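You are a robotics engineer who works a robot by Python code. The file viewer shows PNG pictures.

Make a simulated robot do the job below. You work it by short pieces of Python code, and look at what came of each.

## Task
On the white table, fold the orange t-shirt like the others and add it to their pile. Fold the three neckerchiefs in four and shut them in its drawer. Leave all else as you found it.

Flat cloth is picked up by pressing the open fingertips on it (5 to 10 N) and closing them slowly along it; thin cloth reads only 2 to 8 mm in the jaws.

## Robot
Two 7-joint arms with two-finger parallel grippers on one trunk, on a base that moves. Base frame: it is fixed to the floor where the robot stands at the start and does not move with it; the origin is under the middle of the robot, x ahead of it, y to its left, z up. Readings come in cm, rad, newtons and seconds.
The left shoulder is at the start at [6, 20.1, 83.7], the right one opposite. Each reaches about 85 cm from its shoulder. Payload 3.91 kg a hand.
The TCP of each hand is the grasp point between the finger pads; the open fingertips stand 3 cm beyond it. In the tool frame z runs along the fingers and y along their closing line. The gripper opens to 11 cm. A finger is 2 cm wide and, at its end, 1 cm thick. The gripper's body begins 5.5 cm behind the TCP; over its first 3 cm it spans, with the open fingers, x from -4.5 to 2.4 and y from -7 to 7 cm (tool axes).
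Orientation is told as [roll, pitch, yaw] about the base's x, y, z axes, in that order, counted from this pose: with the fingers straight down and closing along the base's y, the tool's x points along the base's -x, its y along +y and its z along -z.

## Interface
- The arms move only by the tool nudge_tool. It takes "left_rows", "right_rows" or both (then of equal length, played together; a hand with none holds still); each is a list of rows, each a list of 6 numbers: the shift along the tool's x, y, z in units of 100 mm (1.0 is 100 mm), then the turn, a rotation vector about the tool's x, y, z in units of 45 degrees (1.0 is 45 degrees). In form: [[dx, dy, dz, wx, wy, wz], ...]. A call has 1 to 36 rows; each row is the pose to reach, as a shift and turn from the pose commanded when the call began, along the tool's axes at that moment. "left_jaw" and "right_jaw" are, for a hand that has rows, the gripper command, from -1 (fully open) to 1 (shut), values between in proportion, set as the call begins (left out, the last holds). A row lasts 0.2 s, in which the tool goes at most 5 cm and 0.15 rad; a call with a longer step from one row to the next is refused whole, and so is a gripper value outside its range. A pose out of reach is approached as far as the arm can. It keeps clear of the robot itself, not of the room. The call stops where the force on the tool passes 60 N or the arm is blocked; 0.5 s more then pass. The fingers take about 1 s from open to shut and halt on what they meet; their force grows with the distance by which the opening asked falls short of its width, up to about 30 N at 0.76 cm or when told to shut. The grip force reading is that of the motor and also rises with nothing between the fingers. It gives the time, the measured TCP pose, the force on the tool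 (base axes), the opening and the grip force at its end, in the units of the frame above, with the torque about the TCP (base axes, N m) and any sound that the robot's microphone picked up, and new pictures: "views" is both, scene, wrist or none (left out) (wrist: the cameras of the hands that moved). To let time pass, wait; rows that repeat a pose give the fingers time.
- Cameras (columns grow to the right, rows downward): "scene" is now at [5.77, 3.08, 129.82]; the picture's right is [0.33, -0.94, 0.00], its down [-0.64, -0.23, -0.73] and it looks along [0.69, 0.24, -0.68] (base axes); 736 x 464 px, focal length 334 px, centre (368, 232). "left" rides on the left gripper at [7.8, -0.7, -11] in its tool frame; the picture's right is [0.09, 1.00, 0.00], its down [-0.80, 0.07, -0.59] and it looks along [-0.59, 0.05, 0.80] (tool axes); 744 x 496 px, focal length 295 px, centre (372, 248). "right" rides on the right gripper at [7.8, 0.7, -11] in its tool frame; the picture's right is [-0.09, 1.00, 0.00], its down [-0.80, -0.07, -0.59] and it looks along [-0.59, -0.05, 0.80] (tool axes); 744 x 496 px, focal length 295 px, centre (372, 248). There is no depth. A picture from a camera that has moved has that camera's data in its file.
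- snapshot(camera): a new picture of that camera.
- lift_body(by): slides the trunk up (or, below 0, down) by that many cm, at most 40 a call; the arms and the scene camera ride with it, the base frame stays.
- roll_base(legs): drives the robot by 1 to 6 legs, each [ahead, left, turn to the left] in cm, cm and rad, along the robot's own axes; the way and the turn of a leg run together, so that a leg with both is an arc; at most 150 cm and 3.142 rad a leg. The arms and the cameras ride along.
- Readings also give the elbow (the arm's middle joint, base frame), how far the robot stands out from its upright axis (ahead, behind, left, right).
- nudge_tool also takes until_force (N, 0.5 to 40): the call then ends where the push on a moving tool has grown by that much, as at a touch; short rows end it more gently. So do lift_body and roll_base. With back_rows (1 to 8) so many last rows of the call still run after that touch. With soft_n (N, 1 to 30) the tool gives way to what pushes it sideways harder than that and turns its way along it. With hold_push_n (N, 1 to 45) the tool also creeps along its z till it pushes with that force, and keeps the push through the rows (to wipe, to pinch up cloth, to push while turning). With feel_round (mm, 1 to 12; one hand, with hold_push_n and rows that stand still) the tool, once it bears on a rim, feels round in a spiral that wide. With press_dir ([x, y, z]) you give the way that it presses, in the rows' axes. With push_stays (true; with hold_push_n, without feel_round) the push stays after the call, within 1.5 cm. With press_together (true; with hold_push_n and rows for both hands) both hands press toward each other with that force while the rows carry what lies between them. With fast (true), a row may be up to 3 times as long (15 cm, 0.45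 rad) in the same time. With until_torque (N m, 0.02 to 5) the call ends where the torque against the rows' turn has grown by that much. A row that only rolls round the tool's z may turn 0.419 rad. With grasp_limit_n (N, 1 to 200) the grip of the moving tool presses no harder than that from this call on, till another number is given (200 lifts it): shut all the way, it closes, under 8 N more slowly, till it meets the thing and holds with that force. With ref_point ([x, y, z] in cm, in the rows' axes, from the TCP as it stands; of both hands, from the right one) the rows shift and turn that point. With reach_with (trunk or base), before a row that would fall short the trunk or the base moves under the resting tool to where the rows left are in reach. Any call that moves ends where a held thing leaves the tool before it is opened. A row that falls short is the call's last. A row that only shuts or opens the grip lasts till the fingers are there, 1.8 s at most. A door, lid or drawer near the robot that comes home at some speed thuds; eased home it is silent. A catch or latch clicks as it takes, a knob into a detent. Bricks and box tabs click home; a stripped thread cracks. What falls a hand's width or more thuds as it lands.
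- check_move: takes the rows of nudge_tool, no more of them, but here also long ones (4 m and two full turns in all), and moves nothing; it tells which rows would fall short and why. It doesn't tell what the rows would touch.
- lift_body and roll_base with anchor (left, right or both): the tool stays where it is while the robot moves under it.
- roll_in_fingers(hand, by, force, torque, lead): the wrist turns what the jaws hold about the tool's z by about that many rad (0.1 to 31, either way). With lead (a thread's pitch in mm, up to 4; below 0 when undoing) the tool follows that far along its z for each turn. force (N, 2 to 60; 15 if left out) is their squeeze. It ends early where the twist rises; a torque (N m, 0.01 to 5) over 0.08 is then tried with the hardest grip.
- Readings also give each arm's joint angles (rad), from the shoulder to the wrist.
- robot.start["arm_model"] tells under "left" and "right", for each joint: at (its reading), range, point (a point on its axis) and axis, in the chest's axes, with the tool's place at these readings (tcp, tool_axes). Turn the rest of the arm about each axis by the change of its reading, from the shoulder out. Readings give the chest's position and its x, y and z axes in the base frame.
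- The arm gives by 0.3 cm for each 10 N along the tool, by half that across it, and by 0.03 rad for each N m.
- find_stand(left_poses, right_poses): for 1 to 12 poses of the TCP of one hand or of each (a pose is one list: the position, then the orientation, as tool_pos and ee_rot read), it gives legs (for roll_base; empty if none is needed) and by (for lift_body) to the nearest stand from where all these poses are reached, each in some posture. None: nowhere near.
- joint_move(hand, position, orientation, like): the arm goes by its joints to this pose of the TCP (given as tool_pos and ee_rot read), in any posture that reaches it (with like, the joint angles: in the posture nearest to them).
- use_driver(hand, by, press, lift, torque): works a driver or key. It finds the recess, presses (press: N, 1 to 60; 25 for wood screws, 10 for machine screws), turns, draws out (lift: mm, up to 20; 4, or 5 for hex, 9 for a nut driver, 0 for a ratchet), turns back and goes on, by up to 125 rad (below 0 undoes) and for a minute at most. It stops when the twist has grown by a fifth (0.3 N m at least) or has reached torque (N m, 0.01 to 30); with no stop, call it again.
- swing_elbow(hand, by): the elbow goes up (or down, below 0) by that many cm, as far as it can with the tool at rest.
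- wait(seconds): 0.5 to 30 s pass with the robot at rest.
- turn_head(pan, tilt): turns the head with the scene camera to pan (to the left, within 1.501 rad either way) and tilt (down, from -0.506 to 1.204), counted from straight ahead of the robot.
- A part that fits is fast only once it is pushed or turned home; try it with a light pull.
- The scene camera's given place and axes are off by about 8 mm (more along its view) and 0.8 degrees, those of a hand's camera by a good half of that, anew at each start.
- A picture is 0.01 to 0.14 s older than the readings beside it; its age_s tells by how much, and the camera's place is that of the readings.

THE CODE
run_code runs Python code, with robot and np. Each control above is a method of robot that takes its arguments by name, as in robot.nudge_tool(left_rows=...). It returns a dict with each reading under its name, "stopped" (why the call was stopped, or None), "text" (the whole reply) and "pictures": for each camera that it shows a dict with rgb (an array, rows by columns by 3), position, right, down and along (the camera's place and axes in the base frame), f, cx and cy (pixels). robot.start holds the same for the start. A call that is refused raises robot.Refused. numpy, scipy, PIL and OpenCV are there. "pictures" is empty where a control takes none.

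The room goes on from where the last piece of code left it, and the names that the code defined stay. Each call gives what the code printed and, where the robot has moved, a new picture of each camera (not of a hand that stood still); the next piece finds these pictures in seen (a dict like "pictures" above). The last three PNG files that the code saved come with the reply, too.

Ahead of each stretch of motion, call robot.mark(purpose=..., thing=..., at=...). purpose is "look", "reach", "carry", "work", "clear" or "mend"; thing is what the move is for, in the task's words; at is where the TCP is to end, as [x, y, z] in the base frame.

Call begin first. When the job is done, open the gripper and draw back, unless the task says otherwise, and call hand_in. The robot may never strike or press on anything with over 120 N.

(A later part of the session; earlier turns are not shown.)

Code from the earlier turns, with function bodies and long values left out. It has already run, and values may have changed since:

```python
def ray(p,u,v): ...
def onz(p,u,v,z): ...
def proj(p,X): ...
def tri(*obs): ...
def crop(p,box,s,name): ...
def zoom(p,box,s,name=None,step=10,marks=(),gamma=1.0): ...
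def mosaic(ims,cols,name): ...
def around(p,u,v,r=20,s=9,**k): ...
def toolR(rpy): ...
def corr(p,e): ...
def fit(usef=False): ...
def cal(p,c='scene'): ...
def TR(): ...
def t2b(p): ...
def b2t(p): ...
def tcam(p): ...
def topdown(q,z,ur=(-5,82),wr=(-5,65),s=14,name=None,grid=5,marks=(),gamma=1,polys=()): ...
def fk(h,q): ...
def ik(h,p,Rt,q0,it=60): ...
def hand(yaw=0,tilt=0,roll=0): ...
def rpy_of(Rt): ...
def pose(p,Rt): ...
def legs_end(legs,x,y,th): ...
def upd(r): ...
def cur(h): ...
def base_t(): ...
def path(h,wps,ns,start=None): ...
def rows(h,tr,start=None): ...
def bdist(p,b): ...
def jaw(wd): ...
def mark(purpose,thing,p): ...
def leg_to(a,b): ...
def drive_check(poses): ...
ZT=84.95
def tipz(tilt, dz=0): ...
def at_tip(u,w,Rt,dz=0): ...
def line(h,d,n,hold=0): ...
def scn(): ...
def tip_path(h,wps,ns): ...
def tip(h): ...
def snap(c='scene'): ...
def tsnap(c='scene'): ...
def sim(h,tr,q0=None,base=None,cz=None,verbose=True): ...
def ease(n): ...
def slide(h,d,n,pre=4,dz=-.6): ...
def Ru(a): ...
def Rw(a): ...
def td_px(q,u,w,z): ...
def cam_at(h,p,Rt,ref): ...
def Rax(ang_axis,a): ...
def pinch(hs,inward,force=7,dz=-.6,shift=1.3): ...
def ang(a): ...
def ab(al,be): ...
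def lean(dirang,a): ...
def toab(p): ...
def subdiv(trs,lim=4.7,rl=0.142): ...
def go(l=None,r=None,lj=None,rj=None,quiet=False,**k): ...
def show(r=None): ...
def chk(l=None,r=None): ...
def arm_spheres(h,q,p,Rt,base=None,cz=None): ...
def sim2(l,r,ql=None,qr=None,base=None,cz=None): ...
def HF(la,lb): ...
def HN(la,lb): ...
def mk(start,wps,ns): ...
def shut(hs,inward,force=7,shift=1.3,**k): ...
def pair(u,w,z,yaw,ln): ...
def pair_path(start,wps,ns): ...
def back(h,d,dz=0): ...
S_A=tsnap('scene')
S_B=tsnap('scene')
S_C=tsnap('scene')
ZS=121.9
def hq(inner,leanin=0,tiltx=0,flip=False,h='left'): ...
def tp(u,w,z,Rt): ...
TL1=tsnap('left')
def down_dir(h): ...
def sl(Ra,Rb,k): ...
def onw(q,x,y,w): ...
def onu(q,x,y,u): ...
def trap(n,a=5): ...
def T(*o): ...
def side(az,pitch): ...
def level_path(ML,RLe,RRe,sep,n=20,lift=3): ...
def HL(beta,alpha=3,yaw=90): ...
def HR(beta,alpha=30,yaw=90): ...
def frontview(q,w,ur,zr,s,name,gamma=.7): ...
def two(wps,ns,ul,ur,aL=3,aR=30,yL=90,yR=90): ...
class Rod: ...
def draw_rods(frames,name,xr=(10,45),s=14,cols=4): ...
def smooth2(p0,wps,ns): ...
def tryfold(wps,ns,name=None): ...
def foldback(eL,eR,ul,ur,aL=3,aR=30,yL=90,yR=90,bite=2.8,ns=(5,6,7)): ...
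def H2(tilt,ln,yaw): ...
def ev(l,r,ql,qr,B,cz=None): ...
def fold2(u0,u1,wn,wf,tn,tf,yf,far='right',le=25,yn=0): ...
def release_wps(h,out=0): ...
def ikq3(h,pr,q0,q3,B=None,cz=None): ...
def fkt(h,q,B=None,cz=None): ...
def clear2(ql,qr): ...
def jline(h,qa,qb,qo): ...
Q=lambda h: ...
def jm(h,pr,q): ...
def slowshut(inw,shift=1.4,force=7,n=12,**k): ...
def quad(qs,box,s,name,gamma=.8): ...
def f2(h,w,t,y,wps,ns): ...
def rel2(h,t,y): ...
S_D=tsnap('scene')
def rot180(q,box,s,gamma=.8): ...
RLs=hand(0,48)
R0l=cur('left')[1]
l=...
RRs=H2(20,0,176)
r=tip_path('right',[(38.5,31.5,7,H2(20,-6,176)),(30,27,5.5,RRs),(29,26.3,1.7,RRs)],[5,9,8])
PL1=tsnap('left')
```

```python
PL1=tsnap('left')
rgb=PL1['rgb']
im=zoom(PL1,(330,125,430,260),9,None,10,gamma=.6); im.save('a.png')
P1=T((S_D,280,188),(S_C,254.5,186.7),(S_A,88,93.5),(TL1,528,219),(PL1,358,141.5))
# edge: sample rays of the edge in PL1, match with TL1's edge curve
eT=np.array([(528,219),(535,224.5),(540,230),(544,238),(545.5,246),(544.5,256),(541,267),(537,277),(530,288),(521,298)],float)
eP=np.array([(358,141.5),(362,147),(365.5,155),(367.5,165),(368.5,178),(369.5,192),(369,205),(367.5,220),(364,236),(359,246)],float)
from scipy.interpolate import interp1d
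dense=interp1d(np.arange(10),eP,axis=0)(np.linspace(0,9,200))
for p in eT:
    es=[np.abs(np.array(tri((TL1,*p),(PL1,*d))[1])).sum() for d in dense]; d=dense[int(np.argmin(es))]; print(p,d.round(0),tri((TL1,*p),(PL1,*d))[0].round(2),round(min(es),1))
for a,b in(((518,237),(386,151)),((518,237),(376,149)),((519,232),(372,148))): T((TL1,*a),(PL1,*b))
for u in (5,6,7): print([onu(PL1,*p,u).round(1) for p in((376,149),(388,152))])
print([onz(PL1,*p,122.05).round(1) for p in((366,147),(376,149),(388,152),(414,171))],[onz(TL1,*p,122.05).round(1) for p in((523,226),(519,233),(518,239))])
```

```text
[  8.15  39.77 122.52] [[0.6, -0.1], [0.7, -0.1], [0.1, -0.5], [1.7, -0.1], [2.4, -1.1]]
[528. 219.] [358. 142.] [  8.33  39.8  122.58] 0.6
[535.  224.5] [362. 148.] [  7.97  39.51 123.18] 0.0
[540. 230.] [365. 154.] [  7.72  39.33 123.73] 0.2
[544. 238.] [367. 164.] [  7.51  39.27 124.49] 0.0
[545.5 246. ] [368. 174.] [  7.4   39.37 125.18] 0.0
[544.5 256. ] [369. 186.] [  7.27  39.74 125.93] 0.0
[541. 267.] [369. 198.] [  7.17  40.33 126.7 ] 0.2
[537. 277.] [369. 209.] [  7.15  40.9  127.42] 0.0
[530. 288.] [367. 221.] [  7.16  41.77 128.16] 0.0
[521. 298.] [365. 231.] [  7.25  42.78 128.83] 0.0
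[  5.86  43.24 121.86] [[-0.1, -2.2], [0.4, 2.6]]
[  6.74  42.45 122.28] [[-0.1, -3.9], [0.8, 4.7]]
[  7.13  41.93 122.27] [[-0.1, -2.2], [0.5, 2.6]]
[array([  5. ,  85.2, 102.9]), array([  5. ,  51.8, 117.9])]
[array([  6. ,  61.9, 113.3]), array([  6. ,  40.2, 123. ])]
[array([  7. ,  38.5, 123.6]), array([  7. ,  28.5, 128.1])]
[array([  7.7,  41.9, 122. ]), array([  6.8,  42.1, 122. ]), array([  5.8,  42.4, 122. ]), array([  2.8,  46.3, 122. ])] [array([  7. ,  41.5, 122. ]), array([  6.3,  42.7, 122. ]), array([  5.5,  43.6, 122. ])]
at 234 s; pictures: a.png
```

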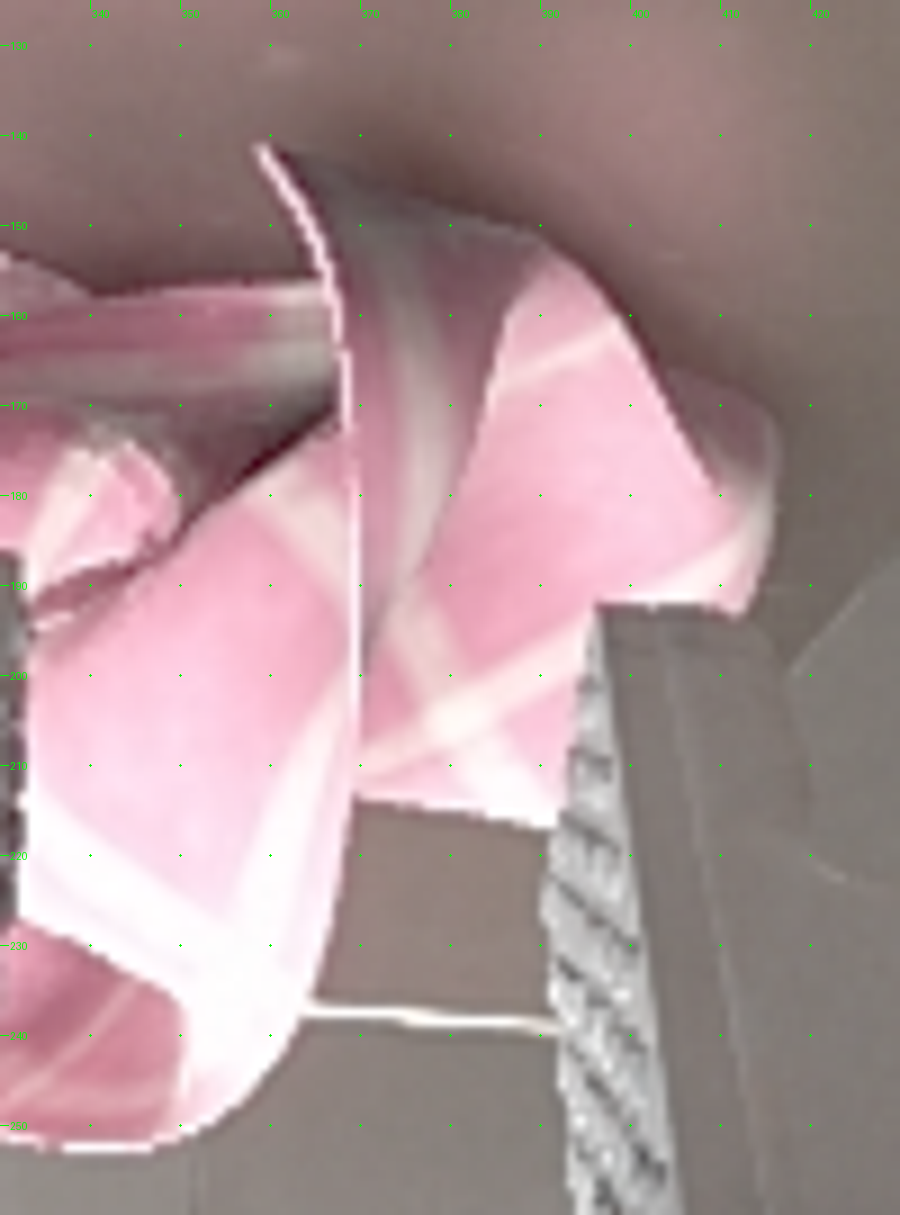

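```python
T((TL1,514,252),(PL1,358,179),(S_D,279,174.5),(S_A,86,78))
T((TL1,533,268),(PL1,368,193))
T((TL1,514,252),(PL1,358,179))
RG=hand(10,84)
G=np.array([7.15,41.7,123.75])
R0l=cur('left')[1]
l=path('left',[tp(8.2,35,126.3,sl(R0l,RG,.65)),tp(*(G-RG[:,2]*4),RG),tp(*G,RG)],[4,4,5])
r=tip_path('right',[(42.8,27,5,H2(20,0,176)),(40,18,12,H2(22,-12,140))],[4,9])
sim2(l,r)
def boxpts(pr):
    p,Rt=pr; return np.array([p+Rt@[x,y,z] for x in(-4.5,2.4) for y in(-7,-3,0,3,7) for z in(-5.5,-7,-8.5)])
print(min(bdist(c,([-0.3,32.9,120],[76,61,121.9])) for pr in l for c in boxpts(pr)))
```

```text
[  7.97  41.72 124.75] [[3.6, -1.7], [2.2, -0.8], [0.8, -0.7], [1.4, -0.7]]
[  7.22  41.06 126.32] [[-0.4, -2.5], [0.5, 2.8]]
[  8.13  41.99 124.79] [[-0.1, -0.5], [0.1, 0.6]]
left ikerr 0.00 reach 37..45 dq 0.33 j6 0.59..0.90 {'shelf': (0.3, 'body', 12)} q [ 0.11  0.5   0.42  1.79 -2.51  0.84  2.14]
right ikerr 0.00 reach 29..41 dq 0.07 j6 0.19..0.35 {} q [-0.26  0.44 -0.13  2.21 -0.75  0.19 -1.6 ]
arms (23.8, 'wr', 'bo', 12) j7 [ 0.79 -2.06] [ 2.17 -1.6 ]
0.3516393888912148
at 234 s; pictures: none, as the robot has not moved
```

```python
RG=hand(7,82)
G=np.array([7.35,41.35,123.7])
l=path('left',[tp(8.0,35,126.3,sl(R0l,RG,.65)),tp(*(G-RG[:,2]*4),RG),tp(*G,RG)],[4,4,5])
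print(min(bdist(c,([-0.3,32.9,120],[76,61,121.9])) for pr in l for c in boxpts(pr))); sim('left',l)
mark('reach','pink neckerchief',l[-1][0])
go(l,r,lj=jaw(2.8),rj=jaw(3.2))
a=tsnap('left');zoom(a,(280,120,460,300),5.5,'a.png',20,gamma=.8)
```

```text
0.6063279931807841
left ikerr 0.00 reach 37..45 dq 0.33 j6 0.55..0.79 {'shelf': (0.7, 'body', 12)} q [ 0.15  0.47  0.44  1.8  -2.5   0.76  2.13]
left tip [ 7.4  41.32 38.78] ytr [ 6. 82.  1.] F [-0.4 -1.  -0.2] jaw 2.7 0.2 elb [ -6.  -5. 141.] q [ 0.2   0.47  0.51  1.81 -2.49  0.77  2.09]
right tip [40.25 17.97 11.81] ytr [136.  -8. -24.] F [-0.2  0.6  0.6] jaw 3.15 0.0 elb [ 55.  -6. 144.] q [-0.25  0.44 -0.13  2.21 -0.77  0.18 -1.6 ]
t 237.6 base [ 27.215 -25.563   1.572] chest z 113.65
at 238 s; pictures: scene, right, left, a.png
```

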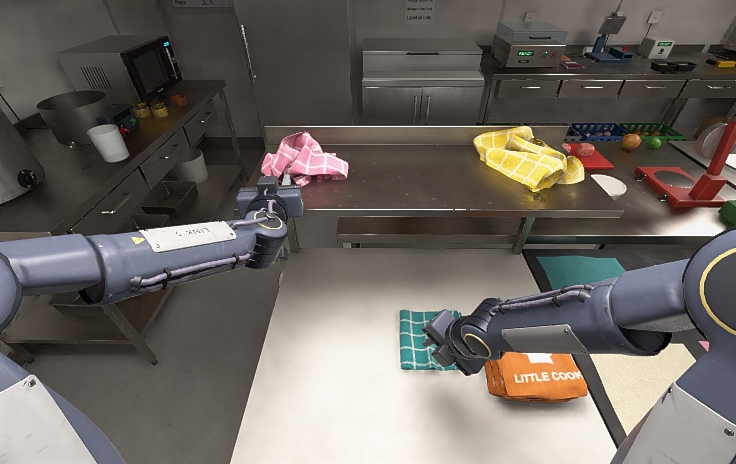

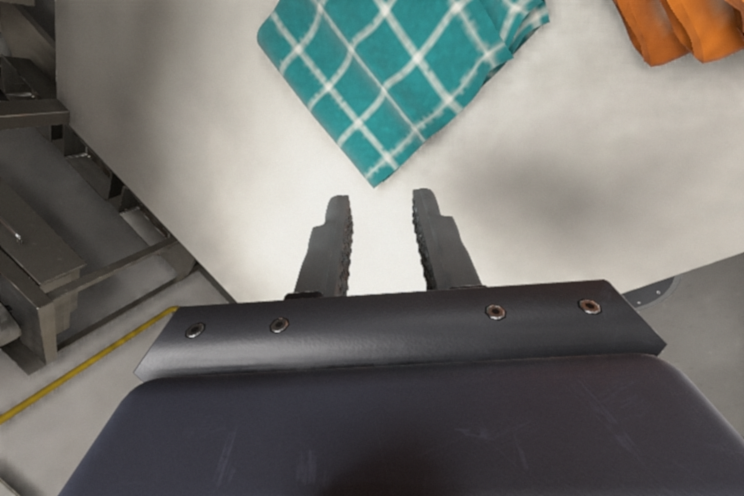

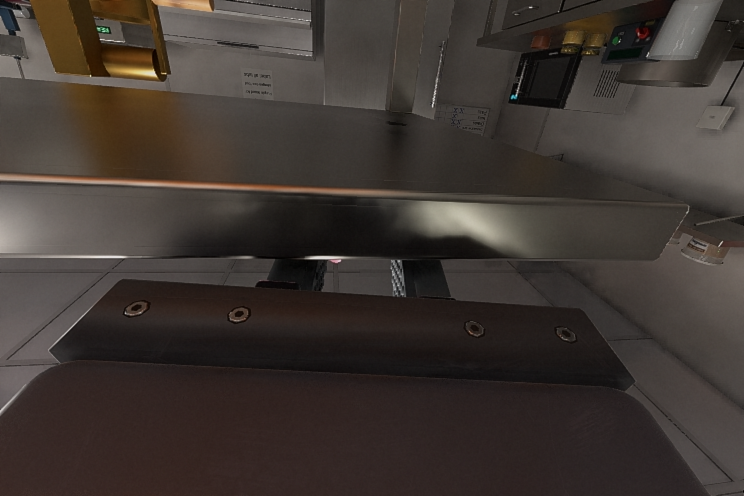

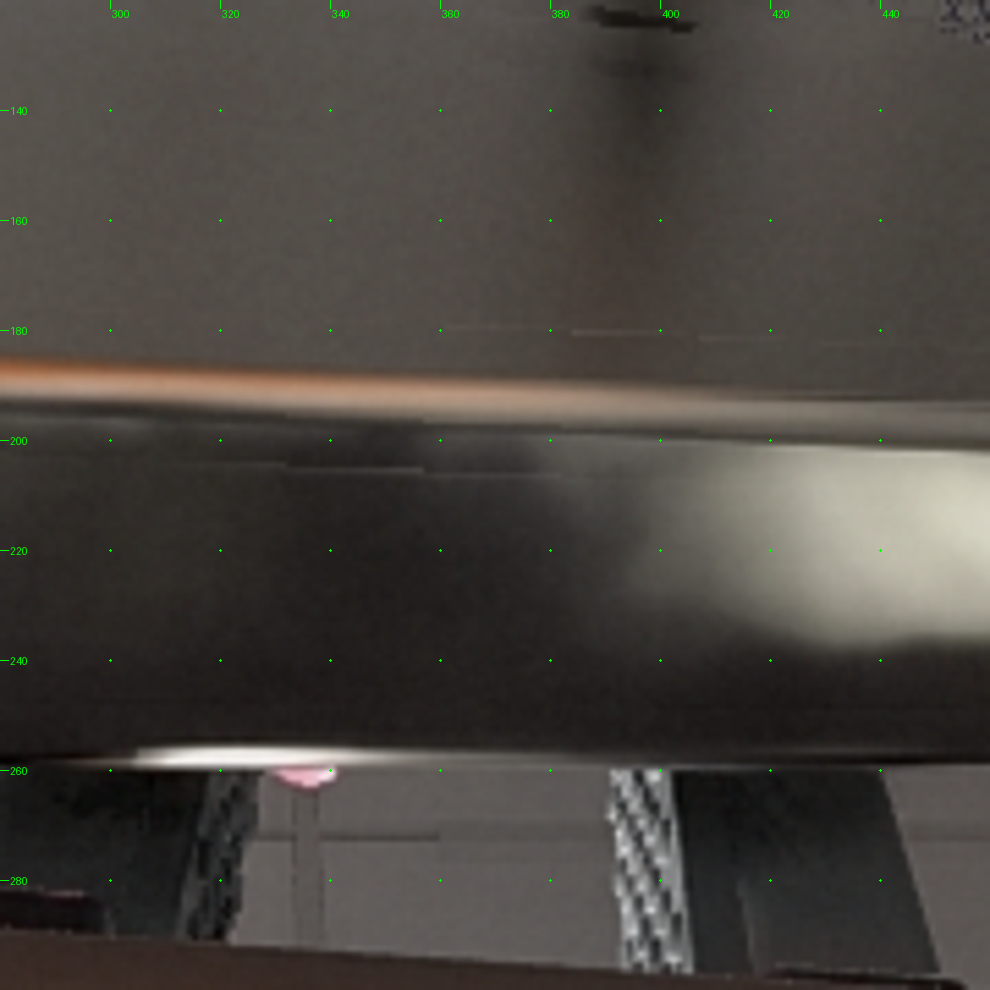

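```python
a=tsnap('scene')
go([cur('left')],None,lj=1,grasp_limit_n=22)
b=tsnap('scene')
quad([a,b],(240,120,360,215),6,'a.png',gamma=.9)
```

```text
left tip [ 7.38 41.36 38.75] ytr [ 6. 82.  1.] F [-0.3 -1.  -0.2] jaw 0.18 18.4 elb [ -6.  -5. 141.] q [ 0.21  0.47  0.51  1.81 -2.5   0.77  2.09]
right tip [40.24 17.97 11.81] ytr [136.  -8. -24.] F [-0.4  0.7  0.1] jaw 3.15 0.1 elb [ 55.  -6. 144.] q [-0.25  0.44 -0.13  2.21 -0.77  0.18 -1.6 ]
t 240.1 base [ 27.215 -25.563   1.572] chest z 113.65
at 240 s; pictures: scene, left, a.png
```

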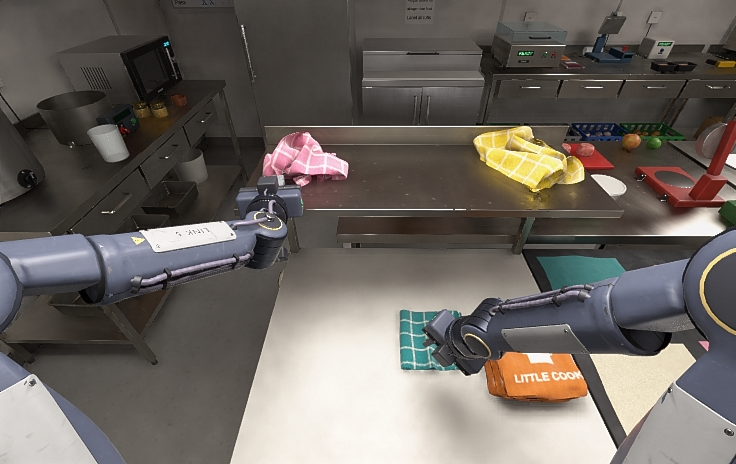

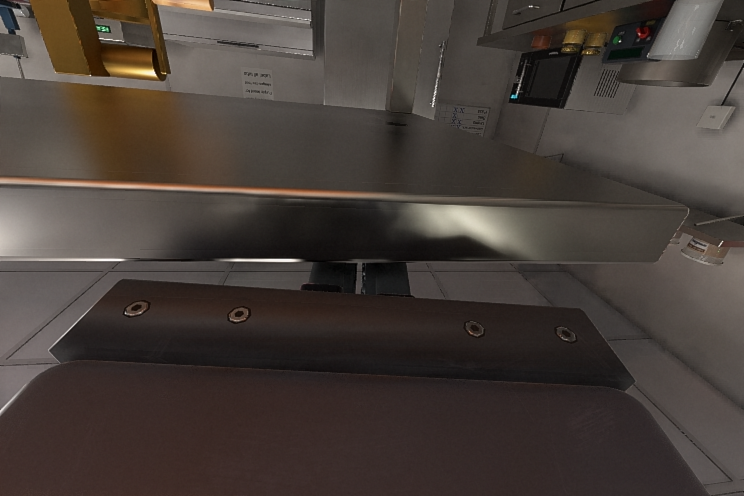

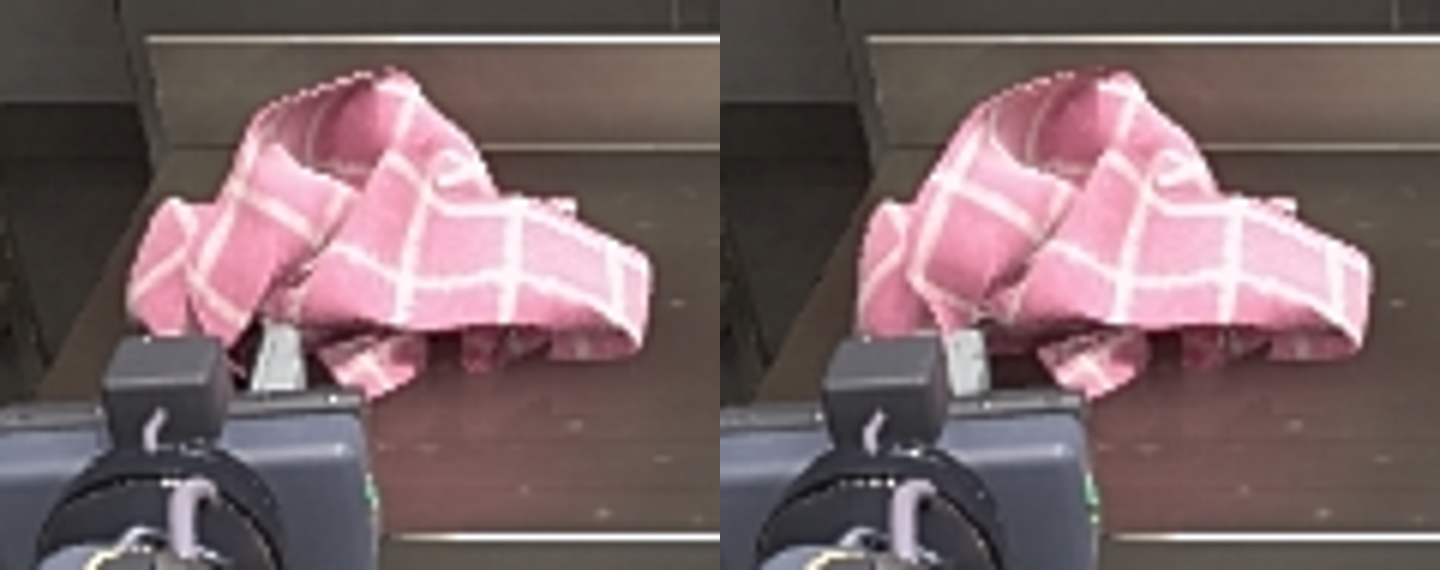

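```python
R0l=cur('left')[1];R0r=cur('right')[1]
RLh=Ru(14)@hand(-90)
l=path('left',[tp(8,39,127,sl(R0l,RLh,.08)),tp(11,33,134,sl(R0l,RLh,.35)),tp(14,21,137,sl(R0l,RLh,.75)),tp(14.5,13,135,RLh),tp(14.5,13,129.3,RLh)],[3,5,7,7,8])
def sideB(az,pitch): return hand(az-90,90-pitch)    # camera below
RRh=sideB(172,15)
r=path('right',[tp(36,14,102,sl(R0r,RRh,.6)),tp(30,11,103,RRh),tp(30,11,103,RRh)],[10,12,8])
sim2(l,r); print(robot.check_move(left_rows=rows('left',l),right_rows=rows('right',r))['text']); print(len(subdiv({'left':l,'right':r})['left']))
```

```text
left ikerr 0.00 reach 40..52 dq 0.48 j6 0.38..1.80 {'shelf': (2.0, 'body', 0)} q [ 0.07  0.1   0.78  1.5  -0.49  1.6  -0.91]
right ikerr 0.00 reach 28..32 dq 0.23 j6 0.24..0.56 {} q [ 1.04  0.96  0.99  2.24  0.52  0.42 -2.22]
arms (26.4, 'wr', 'bo', 0) j7 [-0.91 -2.22] [ 2.02 -1.72]
every row is in reach
30
at 240 s; pictures: scene
```

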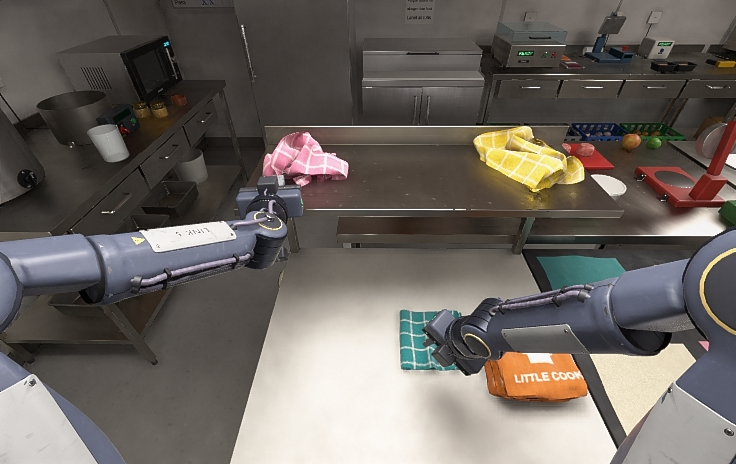

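```python
mark('carry','pink neckerchief',l[-1][0])
go(l+[l[-1]]*4,r+[r[-1]]*4)
```

```text
left tip [14.56 12.96 44.38] ytr [-90.   0.  14.] F [-0.1 -0.4 -0.1] jaw 0.18 18.4 elb [ -4. -17. 145.] q [ 0.06  0.09  0.76  1.5  -0.48  1.6  -0.92]
right tip [30.13 11.07 18.05] ytr [82. 75.  1.] F [-0.6  1.1  0.8] jaw 3.15 0.0 elb [ 76.  -6. 124.] q [ 1.02  0.94  0.98  2.24  0.56  0.42 -2.24]
t 247.0 base [ 27.215 -25.563   1.572] chest z 113.55
at 247 s; pictures: scene, right, left
```

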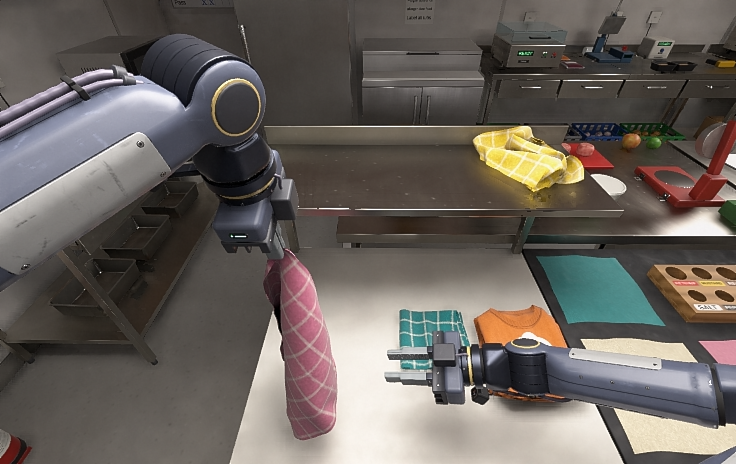

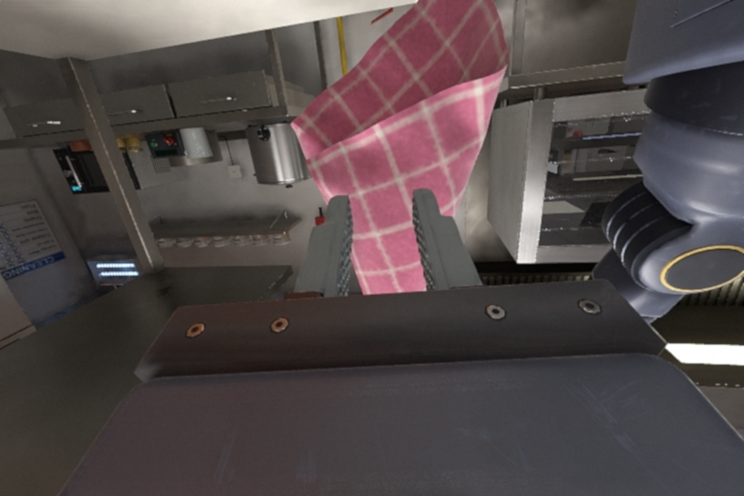

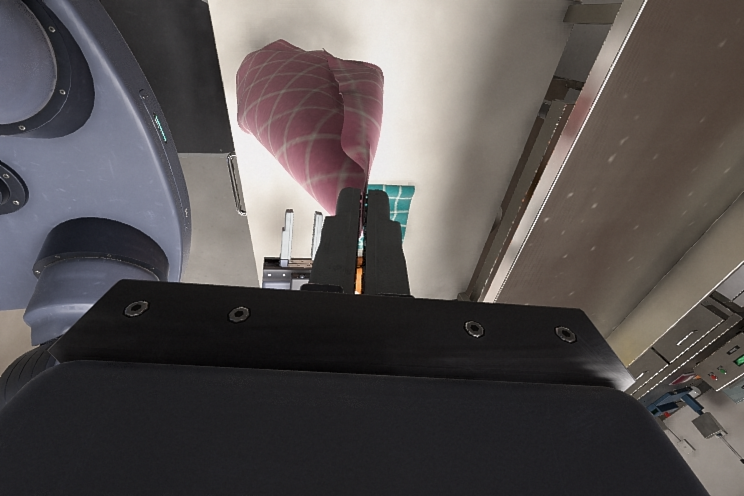

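```python
H_S=tsnap('scene');H_L=tsnap('left');H_R=tsnap('right')
zoom(H_S,(220,220,380,430),5.5,'a.png',10,gamma=.8)
zoom(H_R,(220,0,540,300),3.6,'b.png',20,gamma=.8)
zoom(H_L,(240,0,480,240),4.2,'c.png',10)
```

```text
at 249 s; pictures: a.png, b.png, c.png
```

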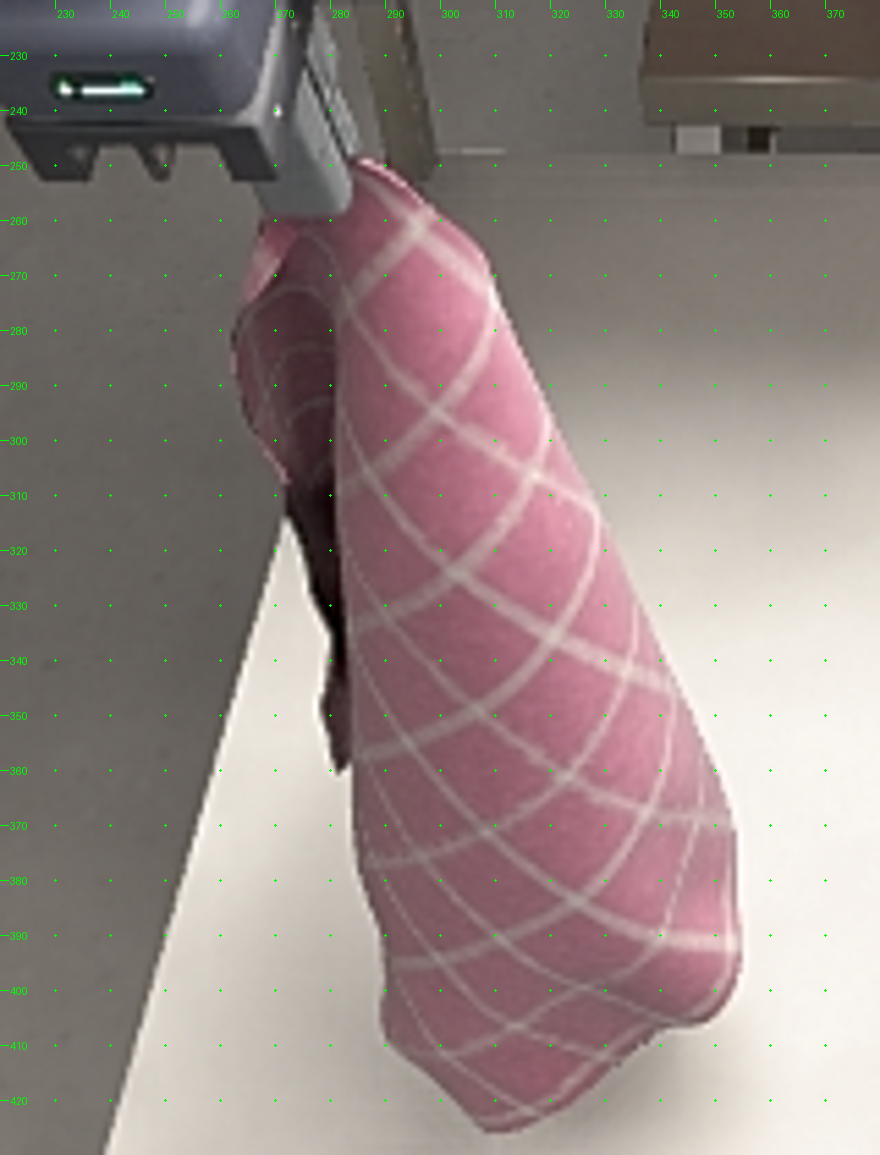

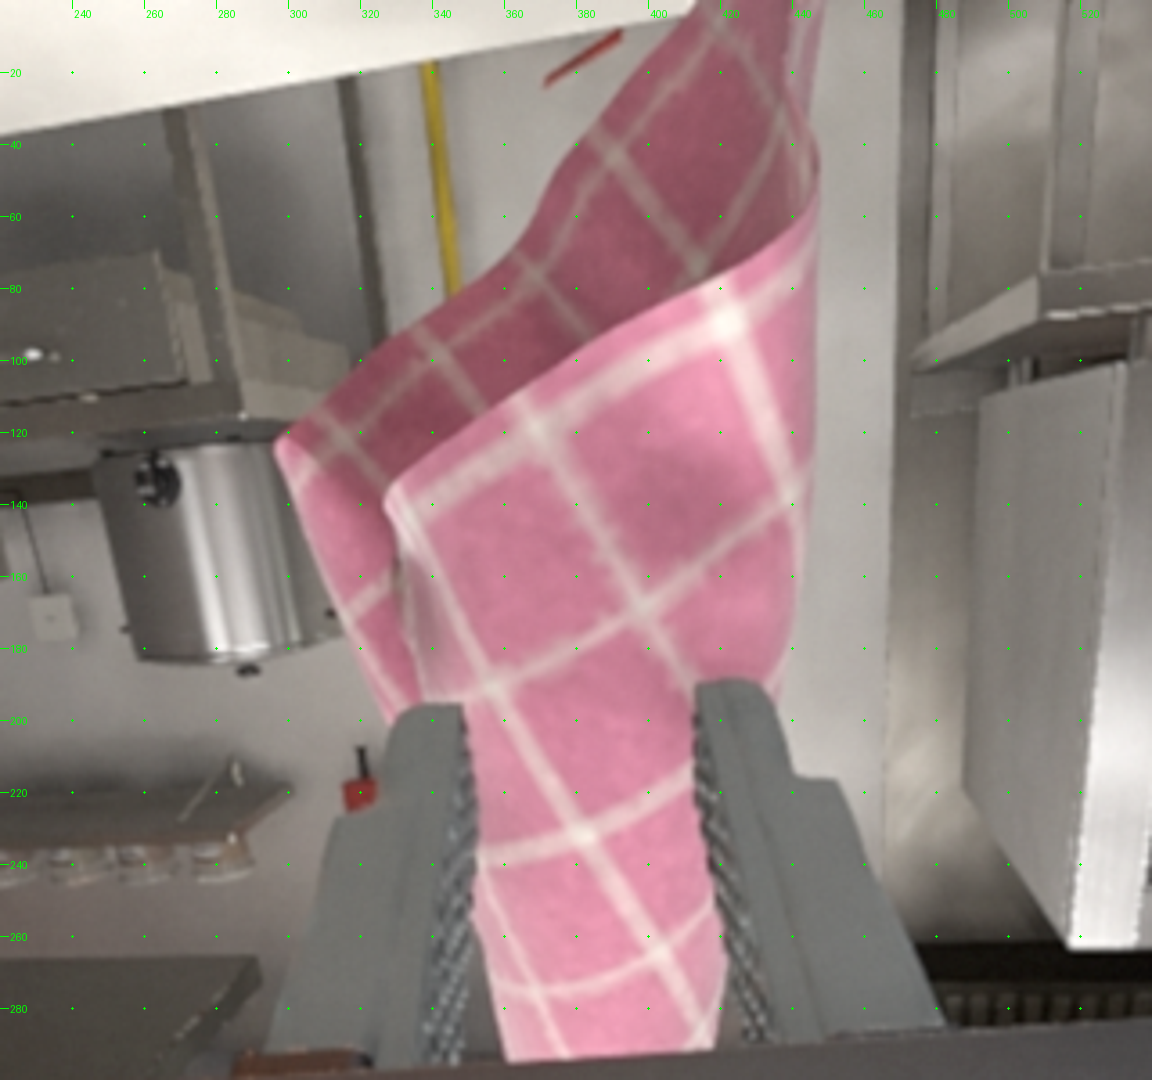

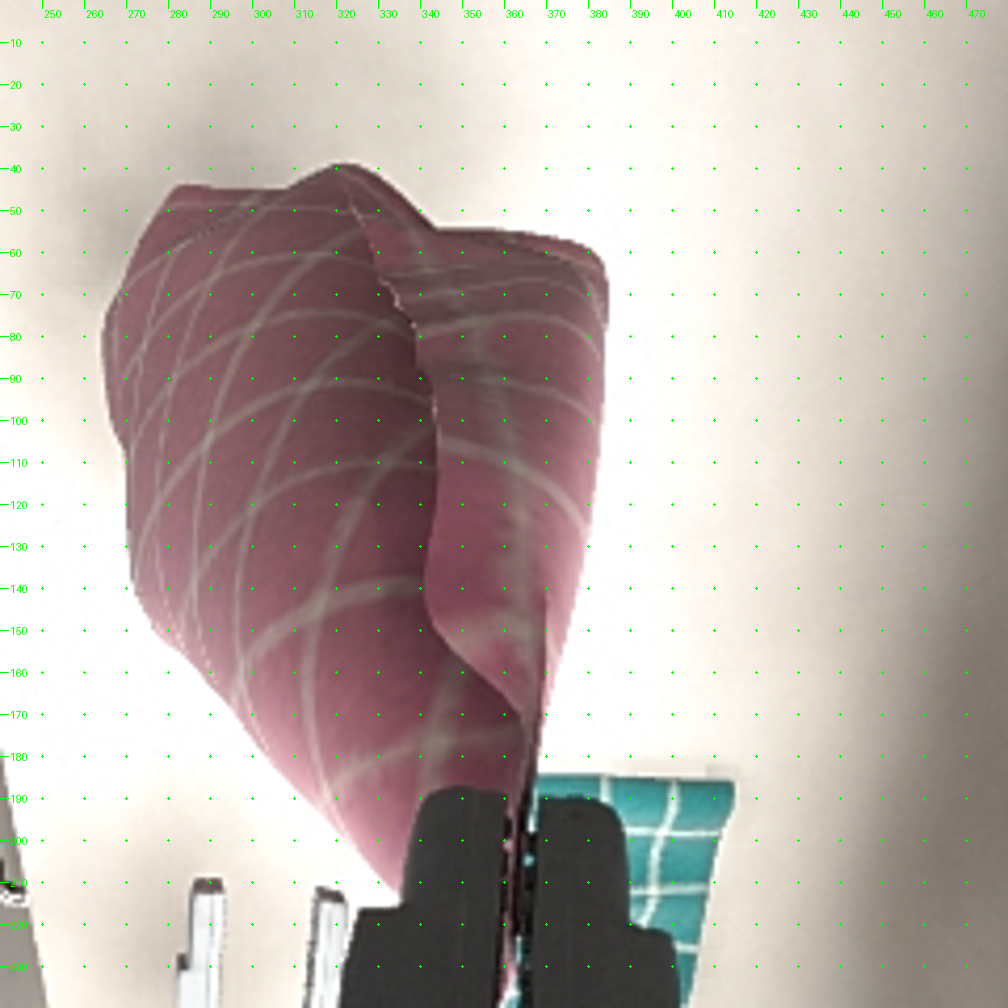

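```python
H_S=tsnap('scene');H_L=tsnap('left');H_R=tsnap('right')
zoom(H_S,(260,330,370,440),7,'a.png',10,gamma=.8)
zoom(H_L,(250,20,400,170),5,'c.png',10)
zoom(H_R,(270,0,480,200),4,'b.png',20,gamma=.8)
```

```text
at 251 s; pictures: a.png, c.png, b.png
```

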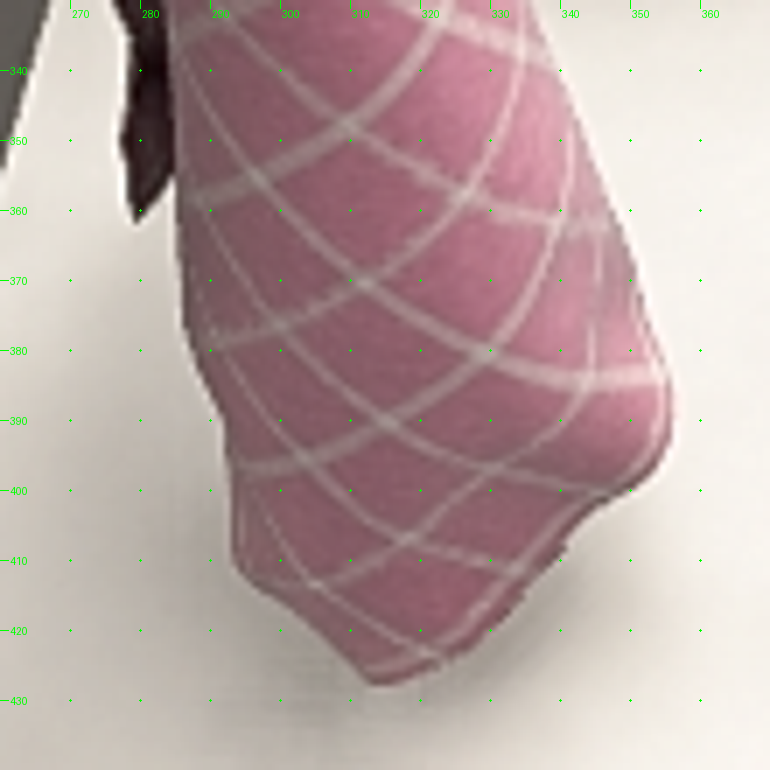

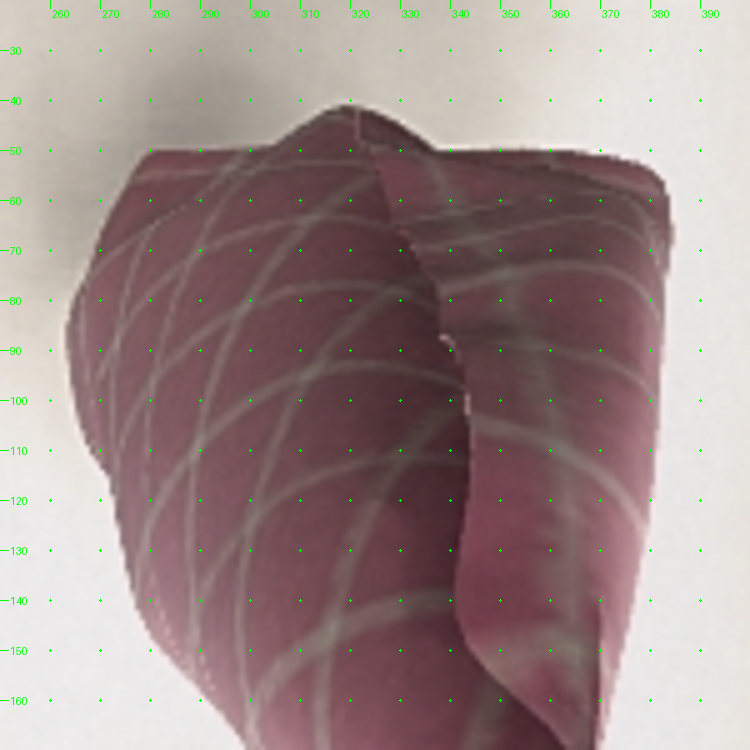

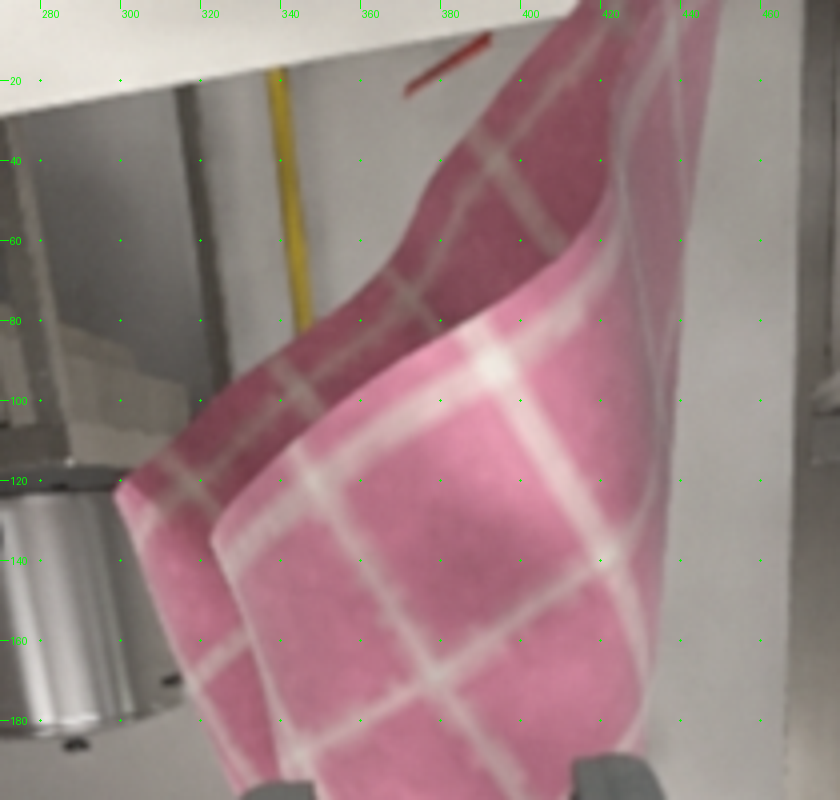

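```python
T((H_S,313,428),(H_L,280,50)); T((H_S,279,362),(H_L,321,43)); T((H_S,354,384),(H_R,394,91));T((H_S,347,362),(H_R,348,120))
n=28; ks=trap(n,5)
l=[tp(14.5+.5*k,13+2*k,129.3-1.5*k**2,Ru(14)@hand(-90+165*k)) for k in ks]
sim('left',l)
```

```text
[13.03  9.59 75.5 ] [[-3.3, 2.2], [3.0, 4.8]]
[ 9.3  13.93 98.66] [[1.0, -0.8], [-1.2, -1.9]]
[24.02 10.55 96.85] [[0.0, -0.7], [1.5, -1.0]]
[22.51 14.21 98.22] [[0.1, -0.3], [0.6, -0.4]]
left ikerr 0.00 reach 48..48 dq 0.12 j6 1.55..1.60 {} q [-0.13  0.14  0.55  1.5  -0.5   1.55  1.95]
at 251 s; pictures: none, as the robot has not moved
```

```python
l=[tp(14.5+.5*k,13+1*k,129.3-2*k**2,Ru(14)@hand(-90+165*k)) for k in ks]
mark('work','spread the pink neckerchief',l[-1][0])
go(l+[l[-1]]*4,None)
```

```text
left tip [14.97 14.06 42.32] ytr [ 75.   4. -14.] F [ 0.6 -0.5 -0.1] jaw 0.18 18.4 elb [ -4. -16. 145.] q [-0.13  0.1   0.53  1.54 -0.49  1.53  1.95]
right tip [30.13 11.07 18.05] ytr [82. 75.  1.] F [-0.7  0.8  0.7] jaw 3.15 0.1 elb [ 76.  -6. 124.] q [ 1.02  0.94  0.98  2.24  0.56  0.42 -2.24]
t 258.2 base [ 27.215 -25.563   1.572] chest z 113.55
at 258 s; pictures: scene, left
```

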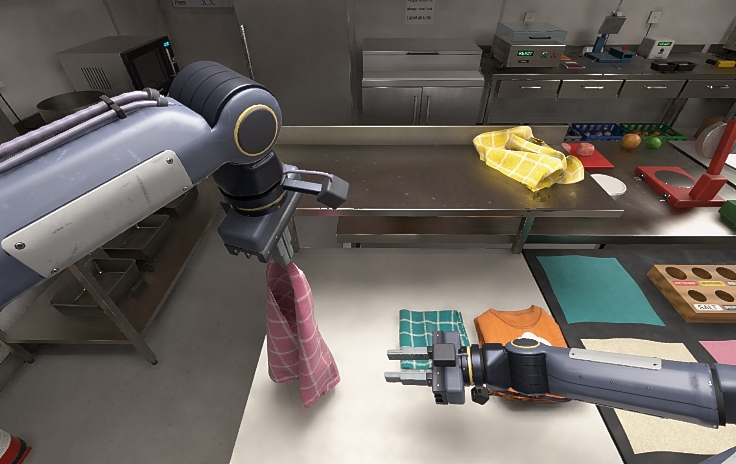

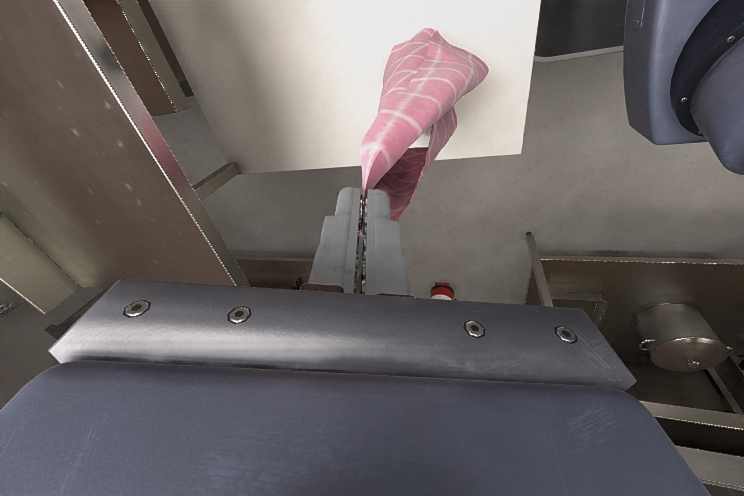

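```python
H_S=tsnap('scene');H_L=tsnap('left');H_R=tsnap('right')
zoom(H_S,(220,220,380,430),5.5,'a.png',10,gamma=.8)
zoom(H_R,(220,0,540,300),3.6,'b.png',20,gamma=.8)
zoom(H_L,(240,0,480,240),4.2,'c.png',10)
```

```text
at 259 s; pictures: a.png, b.png, c.png
```

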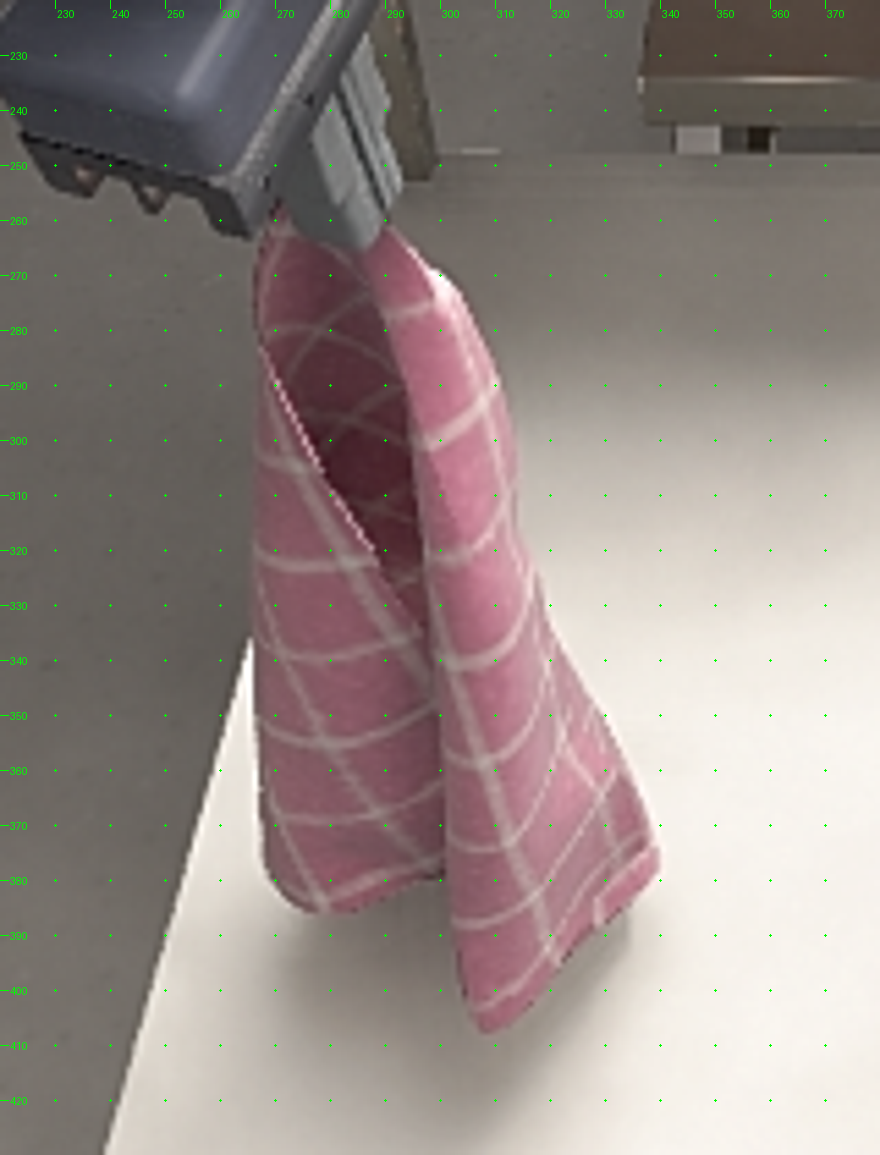

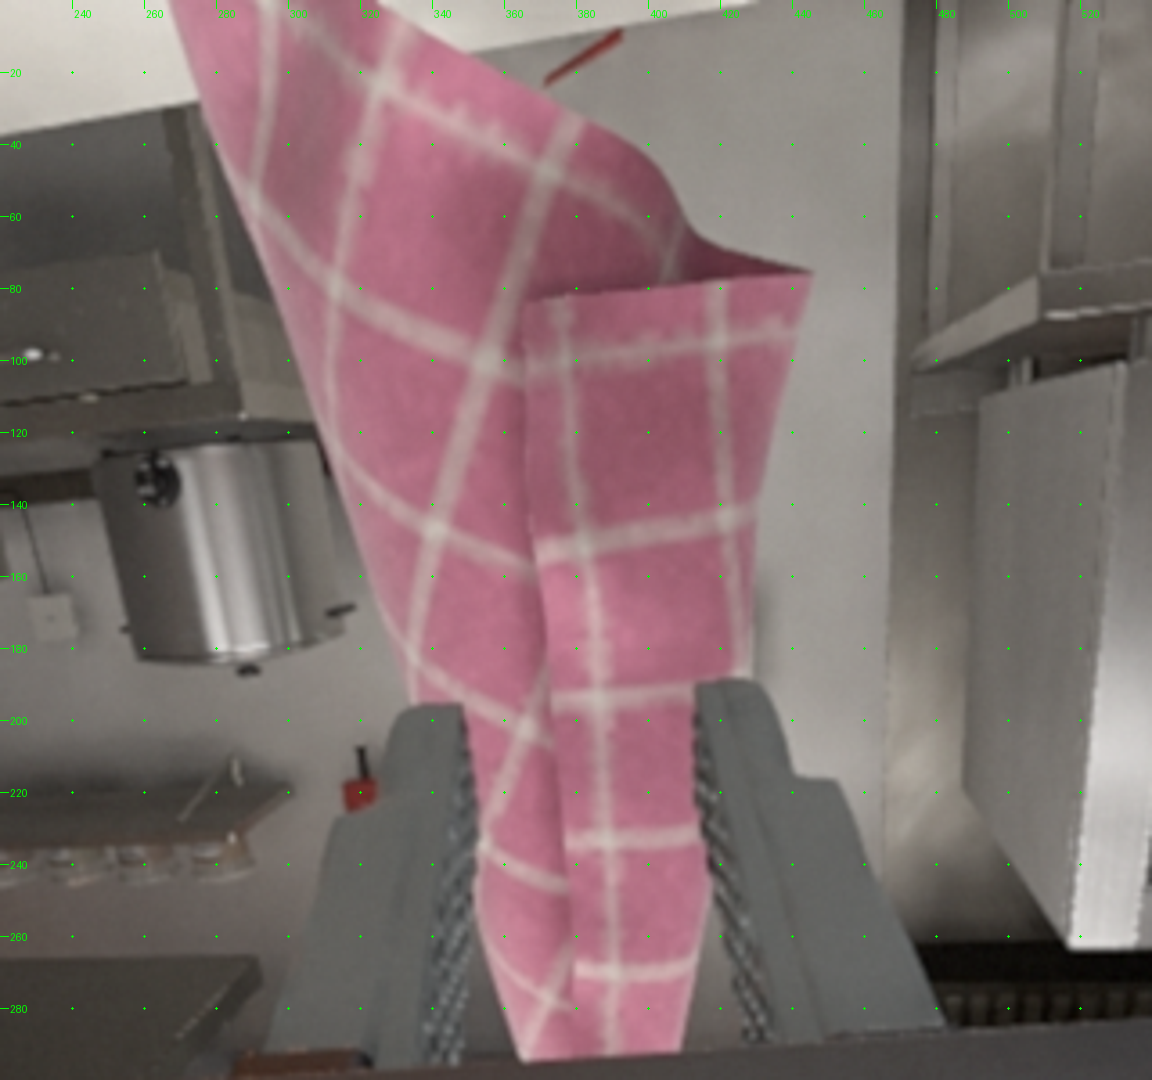

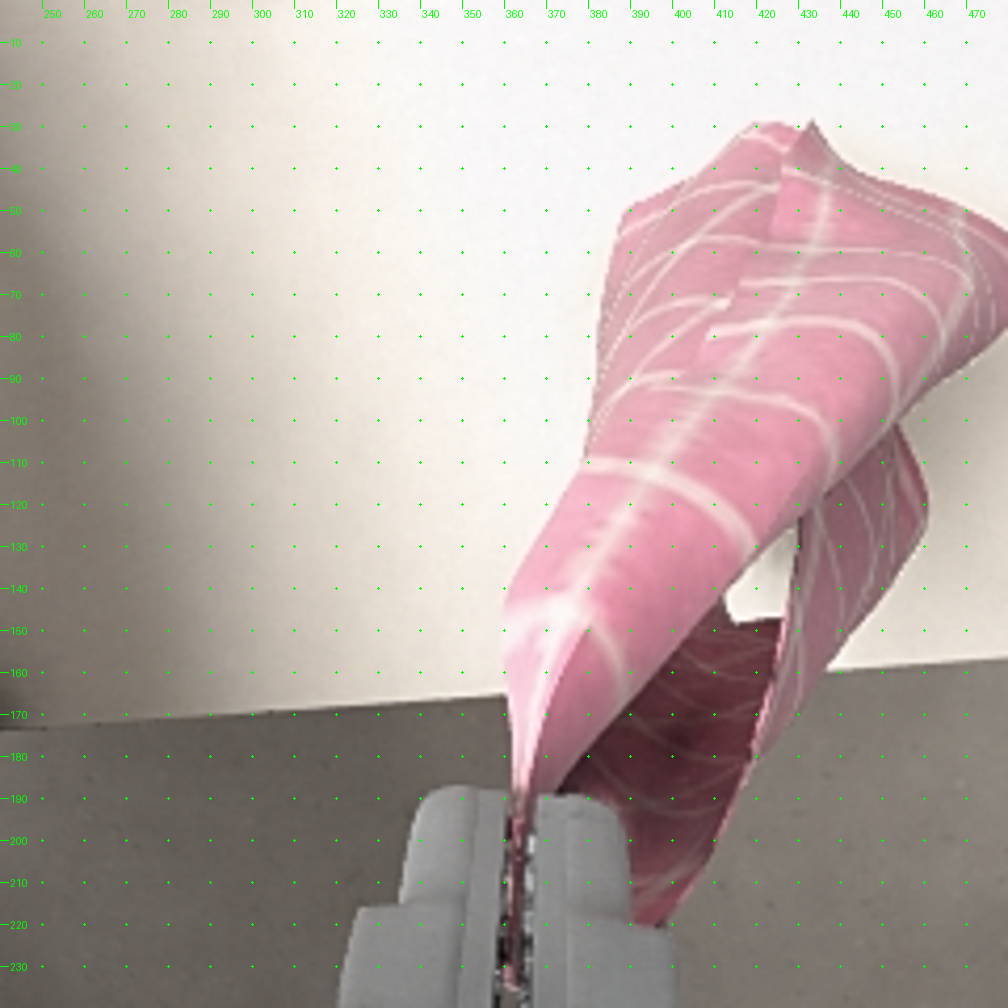

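```python
Sc_=T((H_S,339.5,376),(H_R,365.5,83),(H_L,433,29))
T((H_S,339.5,376),(H_R,365.5,83))
T((H_S,320,393),(H_R,419.5,95))
T((H_S,308,407),(H_R,445.5,75.5))
T((H_S,318,381),(H_R,422,144))
T((H_R,382.5,151.5),(H_L,437,44))
T((H_R,368.5,153),(H_L,426,41))
T((H_R,373.5,196),(H_L,420,58))
zoom(H_S,(290,330,350,420),11,'a.png',5,gamma=1)
```

```text
[20.8  12.89 95.65] [[-0.7, -1.6], [1.6, -2.1], [0.9, -1.9]]
[21.   12.79 95.71] [[0.2, -1.2], [2.6, -1.8]]
[17.63  8.95 96.64] [[0.1, -1.1], [2.0, -1.3]]
[15.49  6.82 95.22] [[0.0, -0.4], [0.6, -0.4]]
[ 17.64   9.07 100.6 ] [[0.0, 0.3], [-0.5, 0.3]]
[ 19.46  12.26 100.81] [[0.6, -0.1], [-0.5, 0.0]]
[ 19.91  13.4  100.81] [[0.5, -0.1], [-0.4, -0.0]]
[ 18.82  13.58 104.68] [[-0.5, 0.1], [0.4, 0.0]]
at 259 s; pictures: a.png
```

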